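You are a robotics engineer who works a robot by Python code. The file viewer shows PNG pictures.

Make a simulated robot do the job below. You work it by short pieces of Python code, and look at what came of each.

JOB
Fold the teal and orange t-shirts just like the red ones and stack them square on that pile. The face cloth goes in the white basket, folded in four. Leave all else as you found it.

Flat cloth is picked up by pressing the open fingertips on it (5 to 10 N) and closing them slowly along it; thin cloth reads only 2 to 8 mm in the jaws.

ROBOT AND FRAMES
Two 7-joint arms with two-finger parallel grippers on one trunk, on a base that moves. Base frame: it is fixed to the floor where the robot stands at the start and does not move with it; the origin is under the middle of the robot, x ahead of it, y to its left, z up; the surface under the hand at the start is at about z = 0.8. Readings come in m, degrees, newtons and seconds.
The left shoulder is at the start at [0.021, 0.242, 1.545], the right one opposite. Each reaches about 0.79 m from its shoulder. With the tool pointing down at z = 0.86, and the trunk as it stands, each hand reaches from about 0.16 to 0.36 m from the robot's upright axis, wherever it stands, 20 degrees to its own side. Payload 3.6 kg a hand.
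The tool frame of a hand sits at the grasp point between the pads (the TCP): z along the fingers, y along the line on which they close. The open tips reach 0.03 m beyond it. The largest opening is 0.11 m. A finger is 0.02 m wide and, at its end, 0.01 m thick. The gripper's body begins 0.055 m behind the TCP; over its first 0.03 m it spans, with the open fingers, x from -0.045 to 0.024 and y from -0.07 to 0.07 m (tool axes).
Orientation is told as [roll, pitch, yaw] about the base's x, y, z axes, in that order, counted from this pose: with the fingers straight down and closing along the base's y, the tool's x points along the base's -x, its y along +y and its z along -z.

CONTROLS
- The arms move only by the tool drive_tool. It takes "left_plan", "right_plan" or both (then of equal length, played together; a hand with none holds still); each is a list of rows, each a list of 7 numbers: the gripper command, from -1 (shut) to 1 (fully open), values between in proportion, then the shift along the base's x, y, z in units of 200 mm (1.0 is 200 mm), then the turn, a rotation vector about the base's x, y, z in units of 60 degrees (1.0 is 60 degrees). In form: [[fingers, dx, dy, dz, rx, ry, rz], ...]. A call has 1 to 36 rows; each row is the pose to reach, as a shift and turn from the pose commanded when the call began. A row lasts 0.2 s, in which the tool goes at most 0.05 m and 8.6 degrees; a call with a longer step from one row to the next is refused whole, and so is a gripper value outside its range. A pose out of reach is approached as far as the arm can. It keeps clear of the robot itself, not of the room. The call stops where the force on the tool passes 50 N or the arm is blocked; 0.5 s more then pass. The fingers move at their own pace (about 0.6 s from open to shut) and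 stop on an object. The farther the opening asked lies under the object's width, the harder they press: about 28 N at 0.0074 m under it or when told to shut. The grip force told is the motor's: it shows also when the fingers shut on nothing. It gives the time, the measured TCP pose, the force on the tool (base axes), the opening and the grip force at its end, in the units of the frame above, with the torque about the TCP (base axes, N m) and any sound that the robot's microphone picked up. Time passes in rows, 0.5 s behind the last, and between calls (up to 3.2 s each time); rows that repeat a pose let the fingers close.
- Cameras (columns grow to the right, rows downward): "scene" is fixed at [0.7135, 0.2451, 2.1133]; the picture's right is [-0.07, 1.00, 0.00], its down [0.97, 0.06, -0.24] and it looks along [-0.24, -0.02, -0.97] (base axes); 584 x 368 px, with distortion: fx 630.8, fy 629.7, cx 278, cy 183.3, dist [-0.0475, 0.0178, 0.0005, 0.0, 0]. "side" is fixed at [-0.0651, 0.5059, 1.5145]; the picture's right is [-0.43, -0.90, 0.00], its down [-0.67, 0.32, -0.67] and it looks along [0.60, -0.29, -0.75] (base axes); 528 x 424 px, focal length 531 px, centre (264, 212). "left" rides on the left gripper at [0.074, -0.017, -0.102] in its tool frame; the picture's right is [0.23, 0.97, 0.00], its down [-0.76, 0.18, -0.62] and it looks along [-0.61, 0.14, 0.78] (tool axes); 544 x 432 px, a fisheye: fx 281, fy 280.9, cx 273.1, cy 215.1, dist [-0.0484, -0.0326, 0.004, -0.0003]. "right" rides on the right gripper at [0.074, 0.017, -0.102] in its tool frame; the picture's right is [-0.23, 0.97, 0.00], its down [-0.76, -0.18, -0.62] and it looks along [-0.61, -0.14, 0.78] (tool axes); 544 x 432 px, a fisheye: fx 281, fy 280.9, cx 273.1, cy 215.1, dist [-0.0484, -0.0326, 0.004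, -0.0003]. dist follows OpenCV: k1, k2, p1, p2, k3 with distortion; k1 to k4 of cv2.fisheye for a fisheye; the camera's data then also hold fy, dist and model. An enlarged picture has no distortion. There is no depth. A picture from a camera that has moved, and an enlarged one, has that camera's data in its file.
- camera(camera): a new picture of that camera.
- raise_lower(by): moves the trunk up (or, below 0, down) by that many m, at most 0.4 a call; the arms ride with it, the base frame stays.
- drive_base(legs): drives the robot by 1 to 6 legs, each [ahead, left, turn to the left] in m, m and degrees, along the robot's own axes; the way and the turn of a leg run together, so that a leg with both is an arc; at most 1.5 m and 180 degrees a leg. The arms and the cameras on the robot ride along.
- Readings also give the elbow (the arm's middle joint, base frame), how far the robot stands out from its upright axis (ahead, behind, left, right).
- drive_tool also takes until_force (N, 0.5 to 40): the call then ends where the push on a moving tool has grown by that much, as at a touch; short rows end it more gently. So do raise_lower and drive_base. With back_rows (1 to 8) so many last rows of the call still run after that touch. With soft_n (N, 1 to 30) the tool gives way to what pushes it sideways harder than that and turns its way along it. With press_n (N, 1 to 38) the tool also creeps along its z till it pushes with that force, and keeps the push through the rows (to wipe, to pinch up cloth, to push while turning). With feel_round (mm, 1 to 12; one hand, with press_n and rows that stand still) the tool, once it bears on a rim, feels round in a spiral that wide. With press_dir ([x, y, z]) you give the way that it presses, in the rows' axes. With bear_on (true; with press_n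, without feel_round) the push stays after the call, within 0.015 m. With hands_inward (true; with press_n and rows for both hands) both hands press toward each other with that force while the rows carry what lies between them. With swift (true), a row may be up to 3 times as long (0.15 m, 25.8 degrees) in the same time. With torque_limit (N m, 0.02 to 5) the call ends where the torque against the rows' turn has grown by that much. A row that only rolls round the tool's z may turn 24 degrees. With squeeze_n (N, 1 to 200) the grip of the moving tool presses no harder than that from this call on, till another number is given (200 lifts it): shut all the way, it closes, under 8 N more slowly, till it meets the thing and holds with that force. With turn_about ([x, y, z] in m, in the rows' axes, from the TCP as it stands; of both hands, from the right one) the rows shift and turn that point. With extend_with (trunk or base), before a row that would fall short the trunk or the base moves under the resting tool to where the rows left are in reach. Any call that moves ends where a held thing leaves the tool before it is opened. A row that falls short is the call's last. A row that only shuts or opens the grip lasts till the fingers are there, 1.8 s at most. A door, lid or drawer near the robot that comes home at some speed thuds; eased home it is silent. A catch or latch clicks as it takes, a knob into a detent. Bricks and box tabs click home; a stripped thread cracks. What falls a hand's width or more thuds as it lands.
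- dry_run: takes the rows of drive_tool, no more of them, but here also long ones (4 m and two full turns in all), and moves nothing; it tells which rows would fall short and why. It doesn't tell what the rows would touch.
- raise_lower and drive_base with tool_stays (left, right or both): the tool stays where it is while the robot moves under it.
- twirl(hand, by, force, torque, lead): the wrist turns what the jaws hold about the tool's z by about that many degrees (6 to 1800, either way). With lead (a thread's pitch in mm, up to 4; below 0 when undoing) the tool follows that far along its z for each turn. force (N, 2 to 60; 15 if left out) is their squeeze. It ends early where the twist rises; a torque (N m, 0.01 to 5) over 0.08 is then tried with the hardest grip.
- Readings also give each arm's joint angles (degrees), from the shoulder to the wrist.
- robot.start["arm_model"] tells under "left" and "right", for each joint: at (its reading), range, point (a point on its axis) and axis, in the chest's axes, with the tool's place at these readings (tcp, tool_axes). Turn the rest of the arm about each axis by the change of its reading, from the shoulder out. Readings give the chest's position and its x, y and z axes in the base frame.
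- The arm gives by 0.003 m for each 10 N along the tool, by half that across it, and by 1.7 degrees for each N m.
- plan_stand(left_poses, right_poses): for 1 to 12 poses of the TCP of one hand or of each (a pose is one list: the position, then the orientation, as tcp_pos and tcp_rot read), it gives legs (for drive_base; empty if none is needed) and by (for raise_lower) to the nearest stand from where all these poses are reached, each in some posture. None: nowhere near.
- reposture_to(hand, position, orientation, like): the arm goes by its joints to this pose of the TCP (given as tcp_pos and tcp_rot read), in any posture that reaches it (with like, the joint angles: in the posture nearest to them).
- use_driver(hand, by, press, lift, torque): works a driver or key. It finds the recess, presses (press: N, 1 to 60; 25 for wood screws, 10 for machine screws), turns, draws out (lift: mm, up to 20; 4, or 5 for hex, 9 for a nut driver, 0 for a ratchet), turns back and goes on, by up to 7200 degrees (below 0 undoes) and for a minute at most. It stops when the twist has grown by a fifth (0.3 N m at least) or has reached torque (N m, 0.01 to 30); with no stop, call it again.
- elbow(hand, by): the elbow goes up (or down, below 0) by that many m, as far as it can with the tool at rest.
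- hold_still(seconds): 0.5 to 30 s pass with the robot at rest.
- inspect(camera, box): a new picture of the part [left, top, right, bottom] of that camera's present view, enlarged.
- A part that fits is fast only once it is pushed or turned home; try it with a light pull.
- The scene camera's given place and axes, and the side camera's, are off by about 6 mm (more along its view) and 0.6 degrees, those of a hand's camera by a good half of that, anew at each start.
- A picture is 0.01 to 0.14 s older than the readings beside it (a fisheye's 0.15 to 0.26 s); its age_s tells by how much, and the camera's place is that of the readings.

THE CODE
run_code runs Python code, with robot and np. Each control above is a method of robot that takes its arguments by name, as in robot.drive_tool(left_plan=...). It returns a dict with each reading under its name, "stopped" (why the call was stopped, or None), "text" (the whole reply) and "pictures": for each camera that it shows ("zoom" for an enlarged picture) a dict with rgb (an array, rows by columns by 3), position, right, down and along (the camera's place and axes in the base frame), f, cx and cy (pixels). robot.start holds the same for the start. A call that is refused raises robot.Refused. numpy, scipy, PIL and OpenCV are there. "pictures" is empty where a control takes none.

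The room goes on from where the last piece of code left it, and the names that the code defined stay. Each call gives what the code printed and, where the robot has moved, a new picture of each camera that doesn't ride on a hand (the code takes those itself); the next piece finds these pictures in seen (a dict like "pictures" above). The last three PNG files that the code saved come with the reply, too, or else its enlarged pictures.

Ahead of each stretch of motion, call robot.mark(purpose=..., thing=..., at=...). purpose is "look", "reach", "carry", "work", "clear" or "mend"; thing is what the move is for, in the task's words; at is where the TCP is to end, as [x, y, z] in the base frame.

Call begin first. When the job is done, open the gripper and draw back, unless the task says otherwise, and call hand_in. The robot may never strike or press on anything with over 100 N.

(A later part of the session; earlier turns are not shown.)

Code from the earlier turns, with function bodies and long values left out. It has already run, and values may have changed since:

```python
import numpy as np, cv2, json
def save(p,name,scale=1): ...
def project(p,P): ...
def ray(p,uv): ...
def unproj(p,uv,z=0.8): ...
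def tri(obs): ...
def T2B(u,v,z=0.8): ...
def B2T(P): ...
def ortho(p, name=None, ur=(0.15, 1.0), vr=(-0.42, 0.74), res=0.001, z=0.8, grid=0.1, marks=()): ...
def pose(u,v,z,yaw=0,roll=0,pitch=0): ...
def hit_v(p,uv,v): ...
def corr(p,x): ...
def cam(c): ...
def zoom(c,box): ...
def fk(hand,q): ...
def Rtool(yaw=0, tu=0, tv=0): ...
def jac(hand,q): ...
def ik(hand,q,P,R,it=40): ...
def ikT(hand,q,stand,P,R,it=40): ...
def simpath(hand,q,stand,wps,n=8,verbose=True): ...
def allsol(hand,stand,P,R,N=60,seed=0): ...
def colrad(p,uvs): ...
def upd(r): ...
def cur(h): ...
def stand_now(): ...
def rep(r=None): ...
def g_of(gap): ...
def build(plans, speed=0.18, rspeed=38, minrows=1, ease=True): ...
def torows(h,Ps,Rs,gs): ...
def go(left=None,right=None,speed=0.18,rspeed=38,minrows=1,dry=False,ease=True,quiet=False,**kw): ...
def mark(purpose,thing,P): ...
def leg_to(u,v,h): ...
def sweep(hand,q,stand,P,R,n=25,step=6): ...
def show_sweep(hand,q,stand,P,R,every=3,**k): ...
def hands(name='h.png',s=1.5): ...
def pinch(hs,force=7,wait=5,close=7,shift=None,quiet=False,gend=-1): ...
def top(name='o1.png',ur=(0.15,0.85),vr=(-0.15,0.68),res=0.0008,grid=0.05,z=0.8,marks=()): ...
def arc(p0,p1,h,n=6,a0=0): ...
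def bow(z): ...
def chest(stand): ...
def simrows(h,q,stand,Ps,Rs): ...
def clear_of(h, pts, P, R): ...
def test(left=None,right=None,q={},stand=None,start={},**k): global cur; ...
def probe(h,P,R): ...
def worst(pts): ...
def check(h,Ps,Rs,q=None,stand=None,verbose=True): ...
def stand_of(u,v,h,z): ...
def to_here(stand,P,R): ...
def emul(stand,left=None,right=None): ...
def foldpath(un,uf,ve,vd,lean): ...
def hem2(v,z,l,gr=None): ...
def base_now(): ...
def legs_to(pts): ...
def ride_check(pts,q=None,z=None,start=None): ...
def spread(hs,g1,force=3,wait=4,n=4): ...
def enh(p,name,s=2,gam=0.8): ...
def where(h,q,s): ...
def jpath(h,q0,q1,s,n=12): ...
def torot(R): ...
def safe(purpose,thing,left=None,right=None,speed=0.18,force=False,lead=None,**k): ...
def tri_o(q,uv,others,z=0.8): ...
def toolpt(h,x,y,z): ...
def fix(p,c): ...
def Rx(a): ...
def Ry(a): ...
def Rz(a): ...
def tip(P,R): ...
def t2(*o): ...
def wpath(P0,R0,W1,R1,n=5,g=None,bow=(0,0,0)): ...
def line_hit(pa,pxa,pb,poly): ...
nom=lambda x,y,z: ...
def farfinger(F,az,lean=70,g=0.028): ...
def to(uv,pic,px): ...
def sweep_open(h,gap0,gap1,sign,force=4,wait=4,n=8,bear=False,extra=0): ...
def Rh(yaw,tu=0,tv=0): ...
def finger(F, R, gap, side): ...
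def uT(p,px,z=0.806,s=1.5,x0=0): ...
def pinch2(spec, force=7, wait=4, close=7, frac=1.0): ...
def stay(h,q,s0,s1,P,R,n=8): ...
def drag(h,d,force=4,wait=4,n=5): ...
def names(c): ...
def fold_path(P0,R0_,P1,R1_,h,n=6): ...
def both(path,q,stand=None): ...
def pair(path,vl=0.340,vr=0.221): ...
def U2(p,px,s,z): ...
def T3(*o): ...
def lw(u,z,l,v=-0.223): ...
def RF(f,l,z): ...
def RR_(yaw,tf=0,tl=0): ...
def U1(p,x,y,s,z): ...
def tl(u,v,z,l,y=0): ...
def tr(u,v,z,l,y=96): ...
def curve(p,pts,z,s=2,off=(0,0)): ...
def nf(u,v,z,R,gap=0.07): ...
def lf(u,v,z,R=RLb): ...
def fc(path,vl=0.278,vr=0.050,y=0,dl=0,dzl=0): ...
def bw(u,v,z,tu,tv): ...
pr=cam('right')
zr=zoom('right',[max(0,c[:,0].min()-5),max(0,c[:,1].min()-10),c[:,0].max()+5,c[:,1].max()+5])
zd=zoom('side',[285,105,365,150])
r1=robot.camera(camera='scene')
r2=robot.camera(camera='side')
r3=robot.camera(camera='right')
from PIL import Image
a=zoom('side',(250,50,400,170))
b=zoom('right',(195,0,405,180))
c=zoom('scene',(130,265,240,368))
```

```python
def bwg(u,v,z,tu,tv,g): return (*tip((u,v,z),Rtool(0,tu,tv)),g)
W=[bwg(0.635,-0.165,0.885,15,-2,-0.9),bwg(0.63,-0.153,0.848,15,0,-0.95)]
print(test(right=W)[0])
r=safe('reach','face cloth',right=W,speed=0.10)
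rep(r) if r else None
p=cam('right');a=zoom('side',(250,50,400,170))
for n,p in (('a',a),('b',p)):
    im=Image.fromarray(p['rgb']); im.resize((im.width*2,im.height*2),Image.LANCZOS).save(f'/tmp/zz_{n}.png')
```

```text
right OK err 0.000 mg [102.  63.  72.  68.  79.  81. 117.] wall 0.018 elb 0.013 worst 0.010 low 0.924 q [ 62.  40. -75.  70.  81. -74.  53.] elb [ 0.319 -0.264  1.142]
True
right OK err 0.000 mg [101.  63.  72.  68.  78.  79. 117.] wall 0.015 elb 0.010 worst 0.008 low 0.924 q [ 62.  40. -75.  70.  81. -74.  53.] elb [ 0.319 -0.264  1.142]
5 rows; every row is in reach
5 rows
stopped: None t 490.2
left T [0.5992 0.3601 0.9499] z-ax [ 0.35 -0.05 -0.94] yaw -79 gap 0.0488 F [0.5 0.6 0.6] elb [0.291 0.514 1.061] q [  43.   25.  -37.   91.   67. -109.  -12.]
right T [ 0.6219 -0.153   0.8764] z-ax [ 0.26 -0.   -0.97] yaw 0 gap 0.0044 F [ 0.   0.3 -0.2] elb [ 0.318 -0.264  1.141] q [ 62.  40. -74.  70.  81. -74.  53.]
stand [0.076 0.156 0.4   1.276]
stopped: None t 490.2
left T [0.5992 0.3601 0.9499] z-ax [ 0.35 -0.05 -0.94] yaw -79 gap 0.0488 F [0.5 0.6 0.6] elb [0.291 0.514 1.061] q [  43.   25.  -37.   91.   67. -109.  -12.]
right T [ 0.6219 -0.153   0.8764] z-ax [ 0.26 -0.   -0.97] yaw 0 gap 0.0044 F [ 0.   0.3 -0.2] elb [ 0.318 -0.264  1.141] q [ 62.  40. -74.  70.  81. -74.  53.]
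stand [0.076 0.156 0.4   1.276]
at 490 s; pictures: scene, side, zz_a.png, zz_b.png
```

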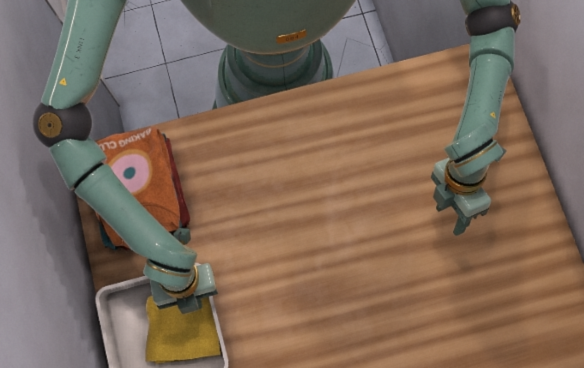

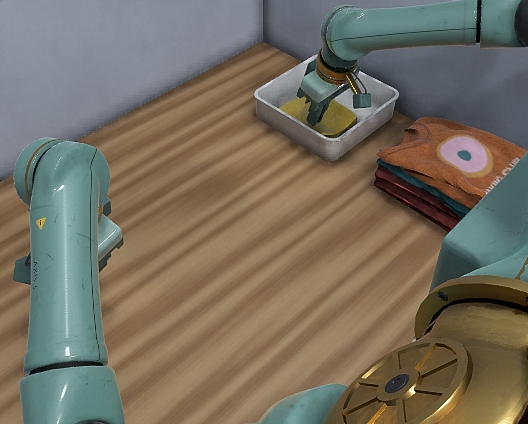

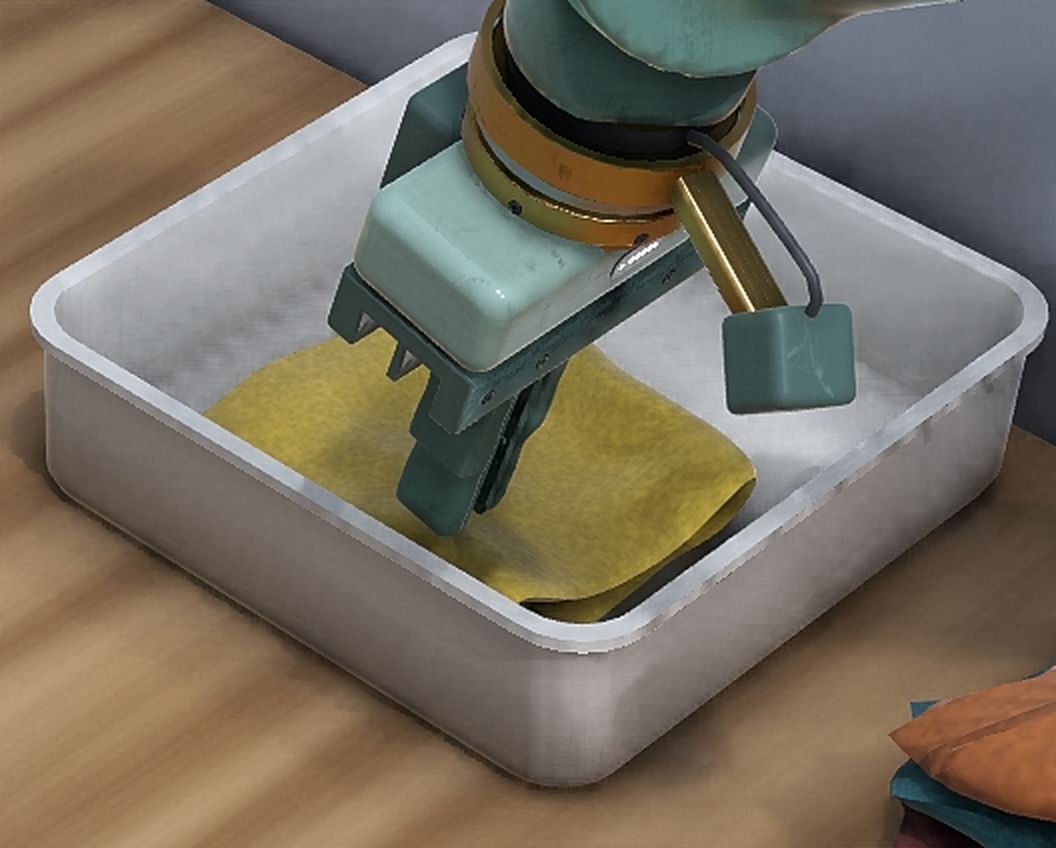

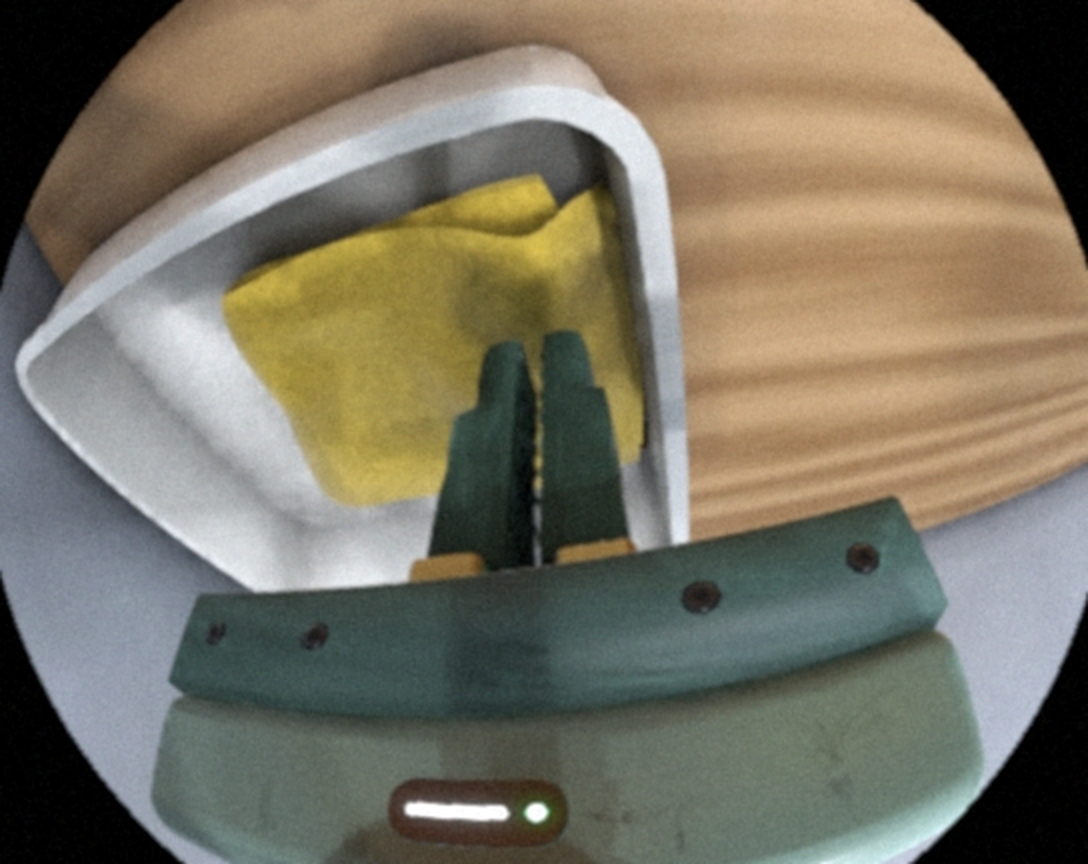

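```python
W=[bwg(0.63,-0.155,0.832,15,0,None),bwg(0.63,-0.163,0.818,15,0,None)]
r=safe('work','face cloth',right=W,speed=0.04,until_force=4)
p=cam('right');a=zoom('side',(250,50,400,170))
for n,p in (('a',a),('b',p)):
    im=Image.fromarray(p['rgb']); im.resize((im.width*2,im.height*2),Image.LANCZOS).save(f'/tmp/zz_{n}.png')
```

```text
right OK err 0.000 mg [109.  61.  73.  62.  84.  91. 120.] wall 0.034 elb 0.029 worst 0.026 low 0.894 q [ 60.  38. -74.  64.  79. -69.  48.] elb [ 0.317 -0.255  1.129]
4 rows; every row is in reach
4 rows
stopped: None t 492.1
left T [0.5989 0.3604 0.9499] z-ax [ 0.35 -0.05 -0.94] yaw -79 gap 0.0488 F [0.6 0.5 0.3] elb [0.291 0.514 1.061] q [  43.   25.  -37.   91.   67. -109.  -12.]
right T [ 0.6222 -0.1619  0.8486] z-ax [ 0.26 -0.   -0.97] yaw 0 gap 0.0018 F [-0.1  1.   3.1] elb [ 0.317 -0.255  1.129] q [ 59.  38. -74.  64.  80. -70.  48.]
stand [0.075 0.156 0.4   1.276]
at 492 s; pictures: scene, side, zz_a.png, zz_b.png
```

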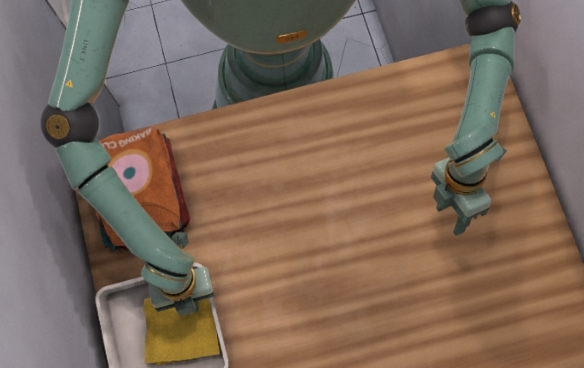

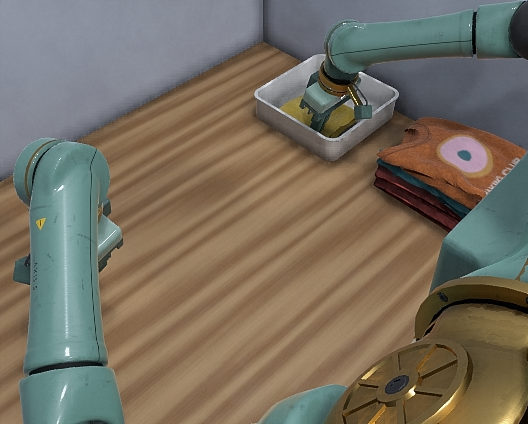

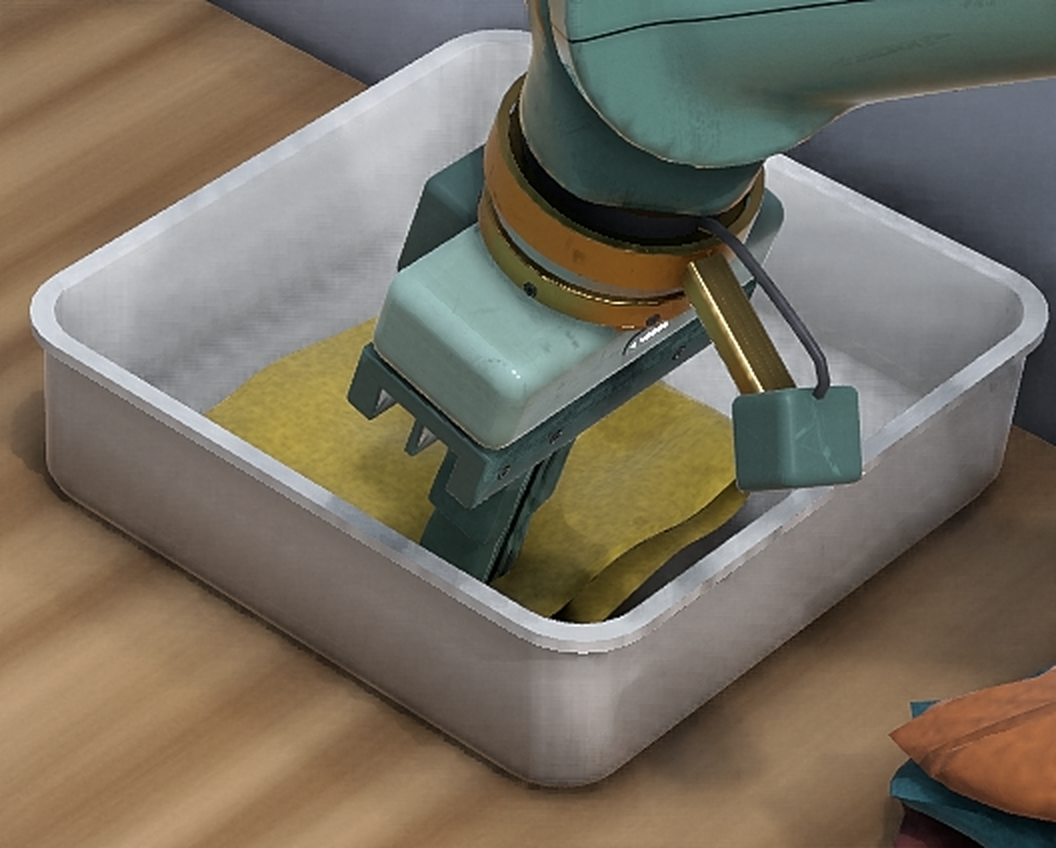

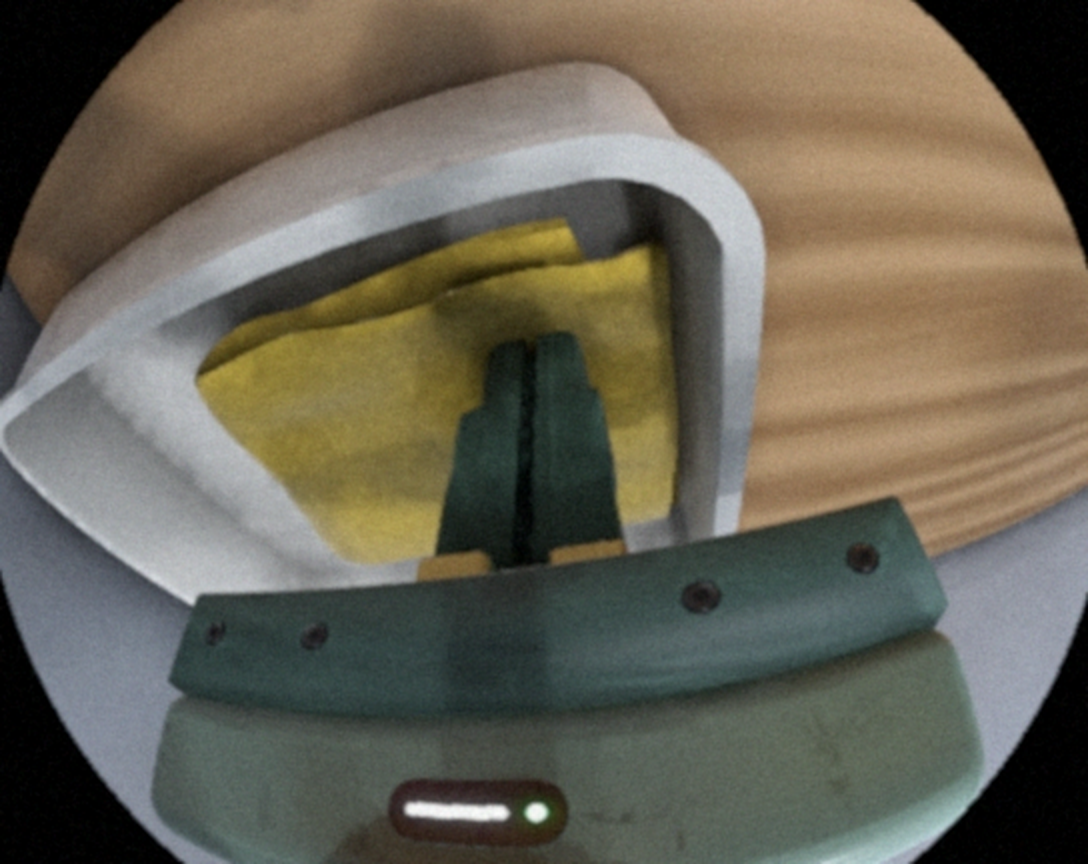

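```python
W=[bwg(0.63,-0.163,0.86,15,0,None),bwg(0.632,-0.163,0.885,15,-1,None),bwg(0.635,-0.16,0.945,15,-4,1.0)]
r=safe('clear','face cloth',right=W,speed=0.10)
p=cam('right');a=zoom('side',(250,50,400,170));b=zoom('right',(160,0,380,190))
for n,p in (('a',a),('b',p),('c',b)):
    im=Image.fromarray(p['rgb']); im.resize((im.width*2,im.height*2),Image.LANCZOS).save(f'/tmp/zz_{n}.png')
```

```text
right OK err 0.000 mg [ 99.  62.  74.  64.  76.  73. 109.] wall 0.014 elb 0.009 worst 0.005 low 0.906 q [ 71.  44. -73.  79.  88. -91.  63.] elb [ 0.324 -0.281  1.183]
7 rows; every row is in reach
7 rows
stopped: None t 493.9
left T [0.599  0.36   0.9499] z-ax [ 0.35 -0.05 -0.94] yaw -79 gap 0.0488 F [0.4 0.8 0.4] elb [0.291 0.514 1.06 ] q [  43.   25.  -37.   91.   68. -109.  -11.]
right T [ 0.6266 -0.159   0.9731] z-ax [ 0.26 -0.07 -0.96] yaw -1 gap 0.11 F [0.1 0.2 0. ] elb [ 0.323 -0.284  1.185] q [ 72.  45. -75.  80.  89. -90.  63.]
stand [0.076 0.156 0.4   1.275]
at 494 s; pictures: scene, side, zz_a.png, zz_b.png, zz_c.png
```

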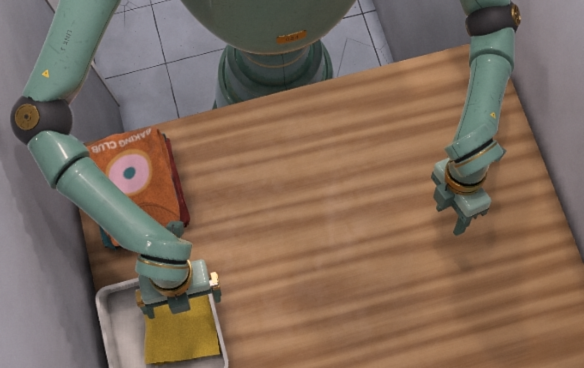

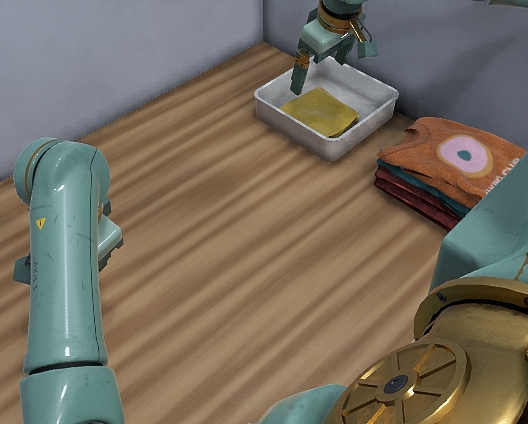

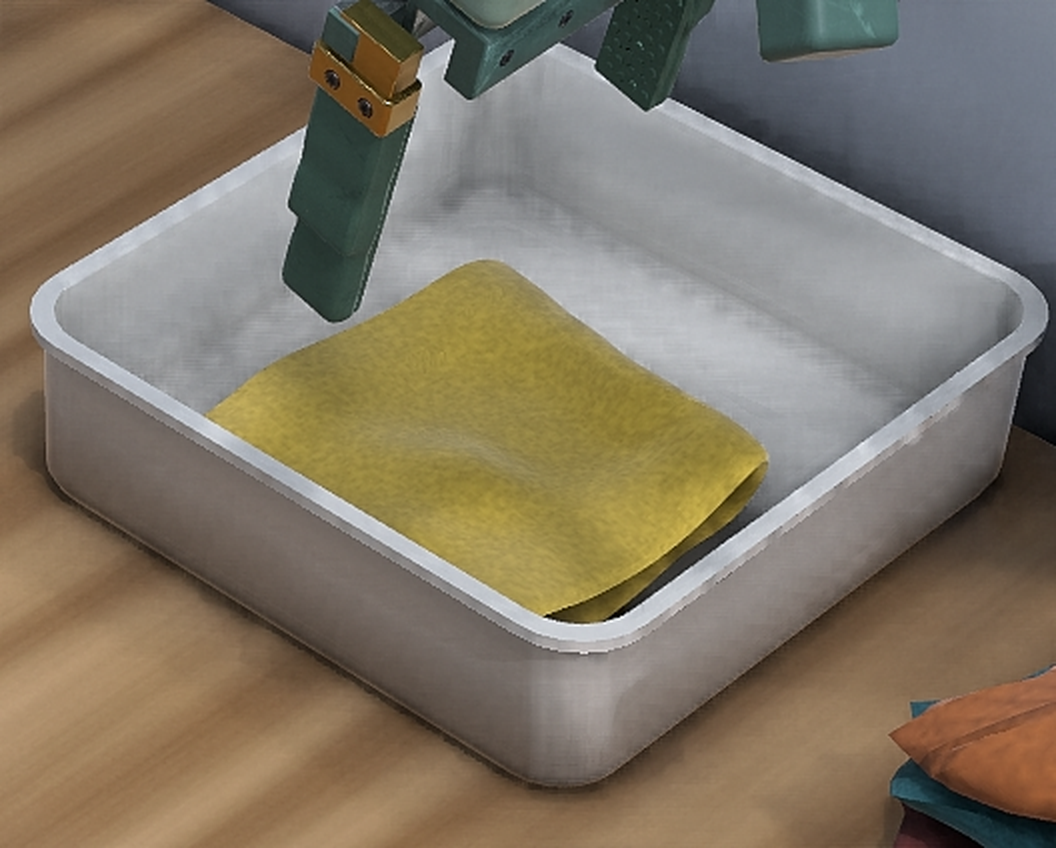

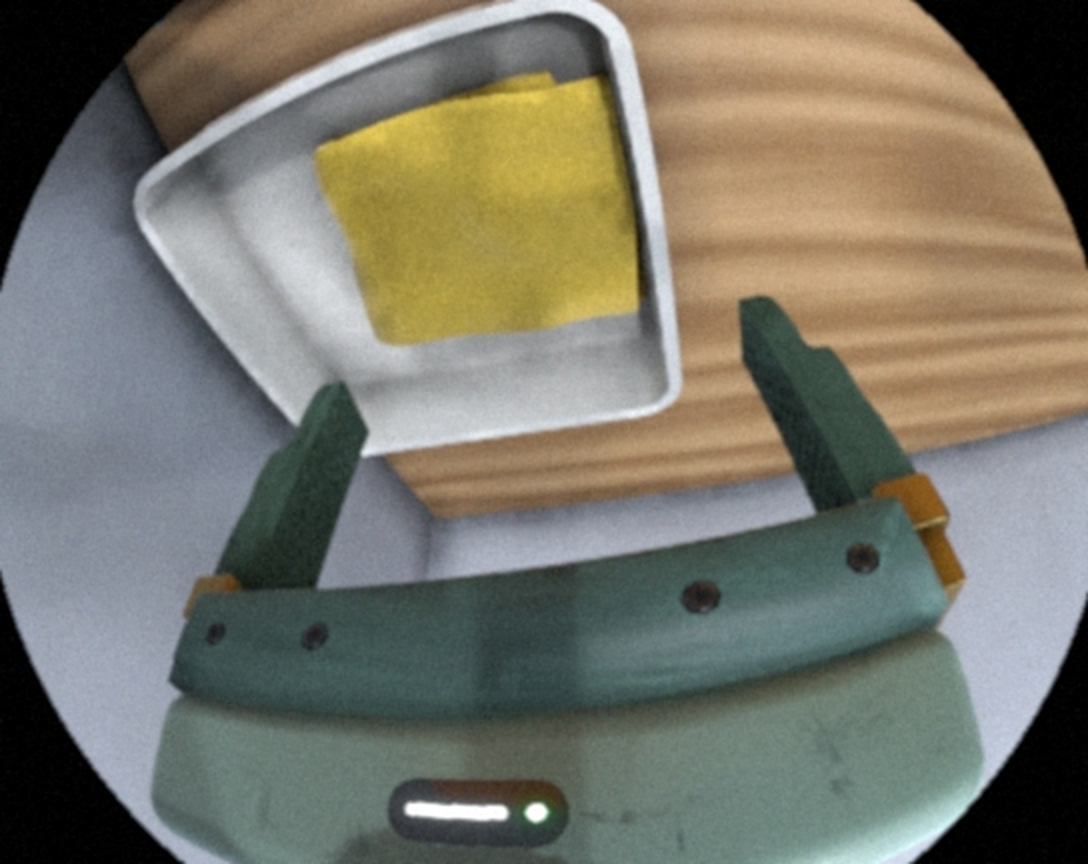

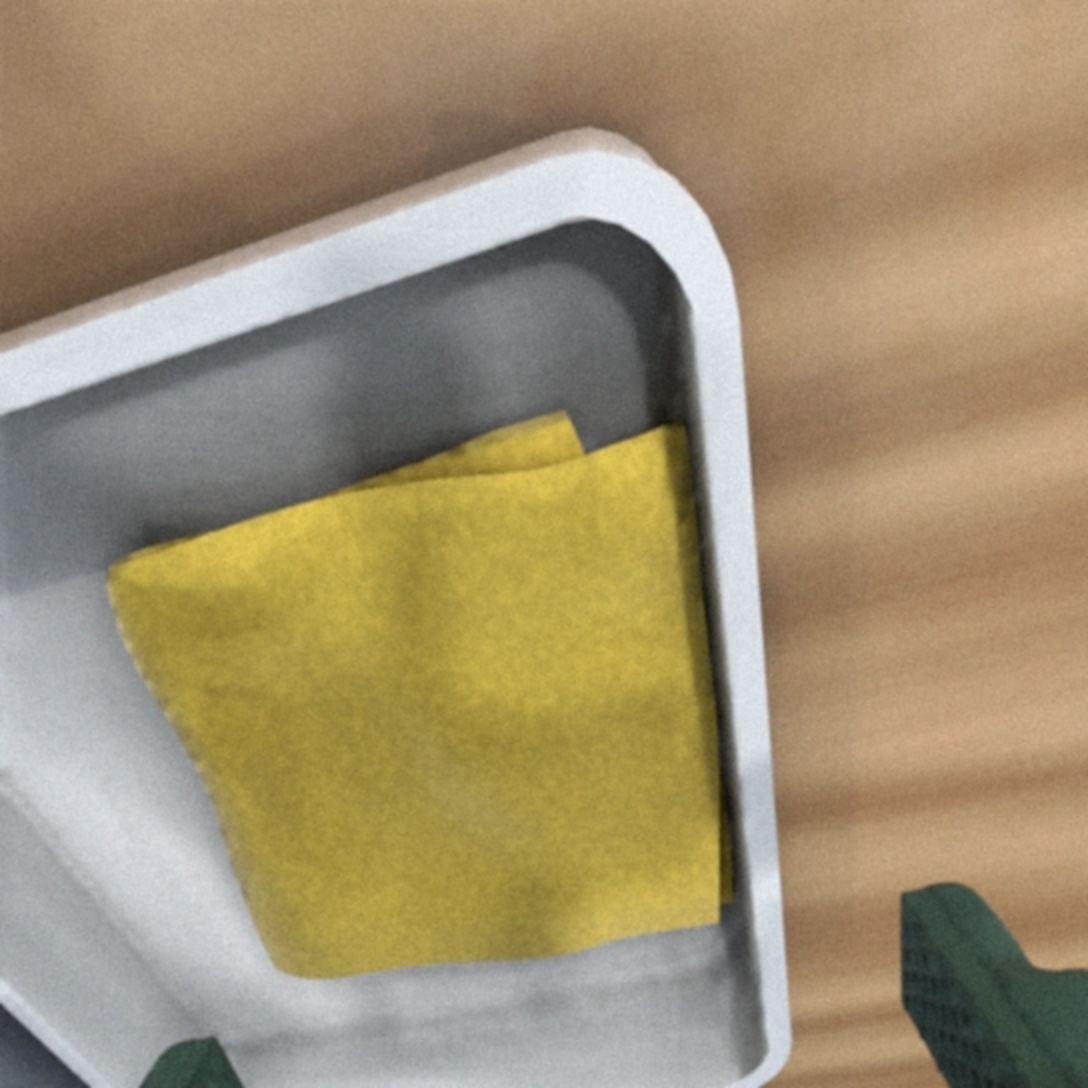

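```python
for tgt in [(0.60,0.02,1.00),(0.58,0.05,1.02),(0.60,0.06,1.00)]:
    Wr=[(np.array(tgt),Rtool(0,22,-2),1.0)]
    Wl=[(np.array((0.595,0.36,0.99)),Rtool(-80,24,-3),1.0)]
    print(tgt,test(Wl,Wr)[0])
```

```text
left BAD err 0.000 mg [109.  48. 110.  46.  94.  50. 161.] wall 0.052 elb 0.047 worst -0.018 low 0.979 q [  44.   27.  -35.   98.   70. -114.   -7.] elb [0.292 0.523 1.066]
right OK err 0.000 mg [95. 53. 67. 51. 76. 65. 79.] wall 0.015 elb 0.010 worst 0.007 low 1.018 q [ 75.  30. -80.  93.  83. -99.  93.] elb [ 0.368 -0.214  1.18 ]
(0.6, 0.02, 1.0) False
left BAD err 0.000 mg [109.  48. 110.  46.  94.  50. 161.] wall 0.052 elb 0.047 worst -0.018 low 0.978 q [  44.   27.  -35.   98.   70. -114.   -7.] elb [0.292 0.523 1.066]
right OK err 0.000 mg [92. 50. 66. 47. 76. 60. 71.] wall 0.014 elb 0.009 worst 0.006 low 1.019 q [  78.   27.  -81.   97.   86. -104.  101.] elb [ 0.377 -0.201  1.191]
(0.58, 0.05, 1.02) False
left BAD err 0.000 mg [109.  48. 110.  46.  94.  50. 161.] wall 0.052 elb 0.047 worst -0.018 low 0.978 q [  44.   27.  -35.   98.   70. -114.   -7.] elb [0.292 0.523 1.066]
right OK err 0.000 mg [94. 46. 66. 54. 76. 63. 75.] wall 0.016 elb 0.011 worst 0.008 low 1.017 q [  76.   23.  -81.   89.   83. -101.   97.] elb [ 0.38  -0.182  1.18 ]
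(0.6, 0.06, 1.0) False
at 494 s; pictures: none, as the robot has not moved
```

```python
Wr=[(np.array((0.59,0.05,1.01)),Rtool(0,22,-2),1.0)]
Pl,Rl=cur('left')
Wl=[(Pl,Rl,1.0)]
print(test(Wl,Wr)[0])
okr=test(None,Wr)[0]
if okr:
    r=safe('clear','face cloth',left=Wl,right=Wr,speed=0.16,force=True,lead='right')
```

```text
left OK err 0.000 mg [109.  48. 110.  53.  97.  55. 160.] wall 0.062 elb 0.057 worst -0.005 low 0.975 q [  43.   25.  -37.   91.   67. -109.  -12.] elb [0.291 0.513 1.059]
right OK err 0.000 mg [93. 49. 66. 50. 76. 62. 73.] wall 0.016 elb 0.011 worst 0.008 low 1.019 q [  77.   26.  -81.   94.   84. -102.   99.] elb [ 0.377 -0.196  1.185]
True
right OK err 0.000 mg [93. 49. 66. 50. 76. 62. 73.] wall 0.016 elb 0.011 worst 0.008 low 1.019 q [  77.   26.  -81.   94.   84. -102.   99.] elb [ 0.377 -0.196  1.185]
left OK err 0.000 mg [109.  48. 110.  53.  97.  55. 160.] wall 0.062 elb 0.057 worst -0.005 low 0.975 q [  43.   25.  -37.   91.   67. -109.  -12.] elb [0.291 0.513 1.059]
right OK err 0.000 mg [93. 49. 66. 50. 76. 62. 73.] wall 0.015 elb 0.010 worst 0.007 low 1.018 q [  77.   26.  -81.   94.   84. -102.   99.] elb [ 0.377 -0.196  1.185]
7 rows; every row is in reach
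7 rows
stopped: None t 496.2
left T [0.5993 0.3599 0.9495] z-ax [ 0.35 -0.05 -0.94] yaw -79 gap 0.1098 F [0.6 0.7 0.5] elb [0.292 0.514 1.06 ] q [  43.   25.  -37.   91.   68. -109.  -11.]
right T [0.5911 0.0502 1.01  ] z-ax [ 0.37 -0.04 -0.93] yaw -0 gap 0.11 F [-0.1  0.3 -0.1] elb [ 0.377 -0.195  1.188] q [  77.   26.  -82.   93.   85. -102.   99.]
stand [0.076 0.156 0.4   1.275]
at 496 s; pictures: scene, side
```

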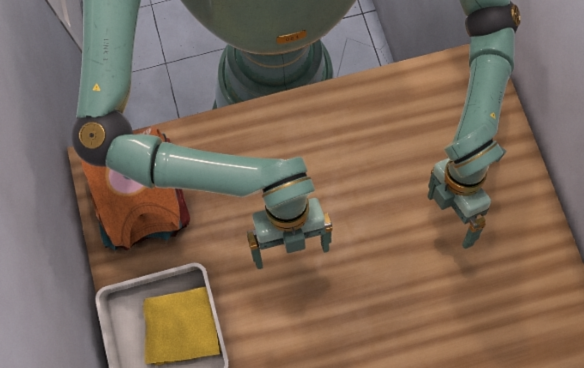

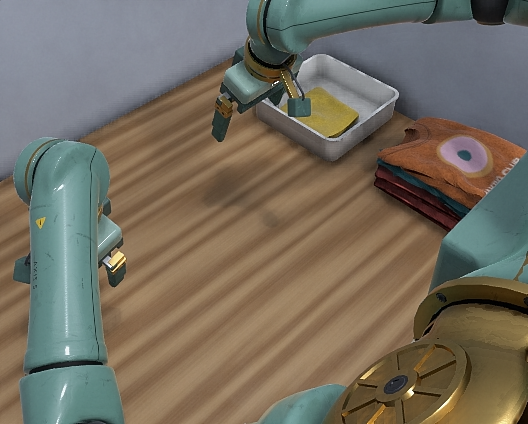

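```python
a=zoom('side',(360,95,528,245));b=zoom('scene',(60,110,240,368));c=cam('right')
for n,p in (('a',a),('b',b),('c',c)):
    im=Image.fromarray(p['rgb']); im.resize((im.width*2,im.height*2),Image.LANCZOS).save(f'/tmp/zz_{n}.png')
```

```text
at 496 s; pictures: zz_a.png, zz_b.png, zz_c.png
```

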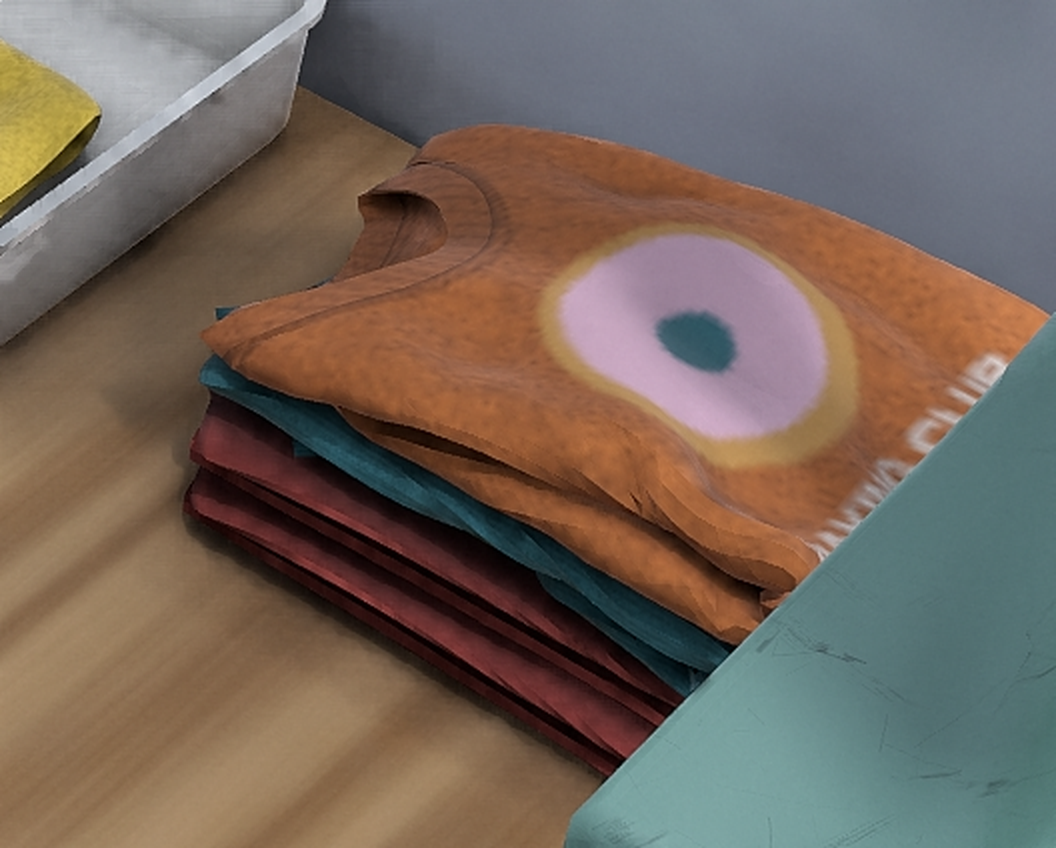

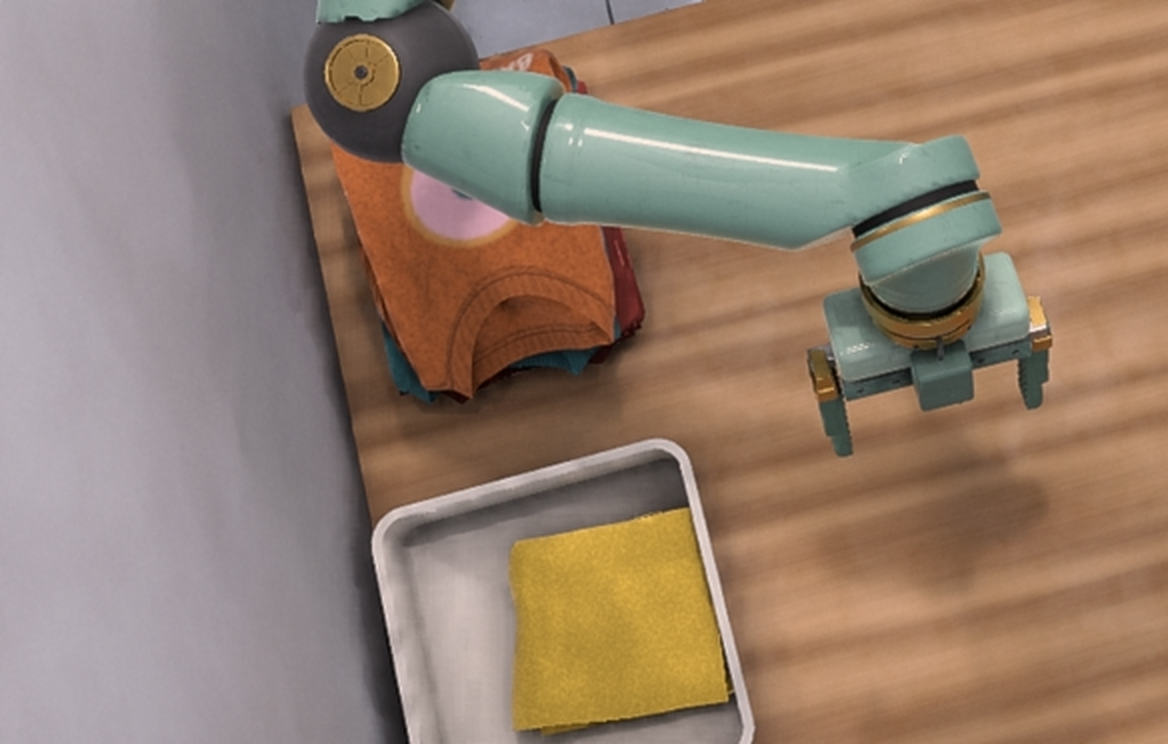

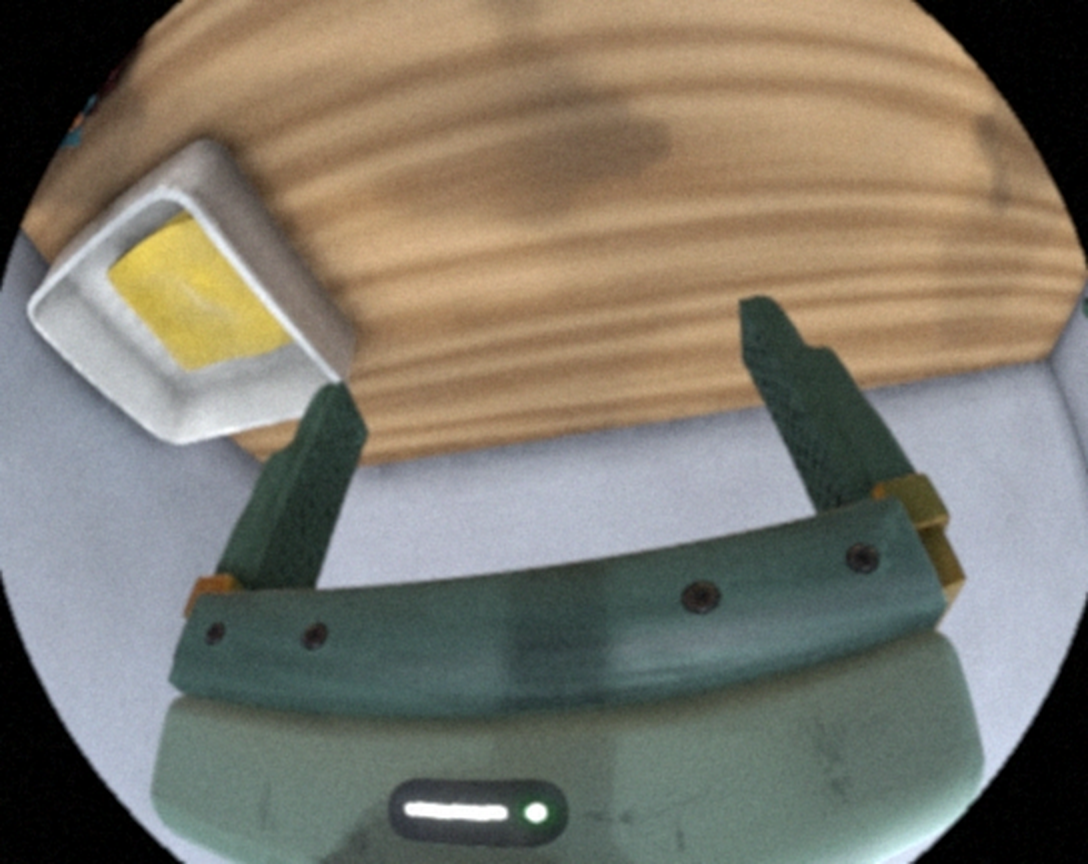

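Request:
hand_in()

```text
Handed in.
```

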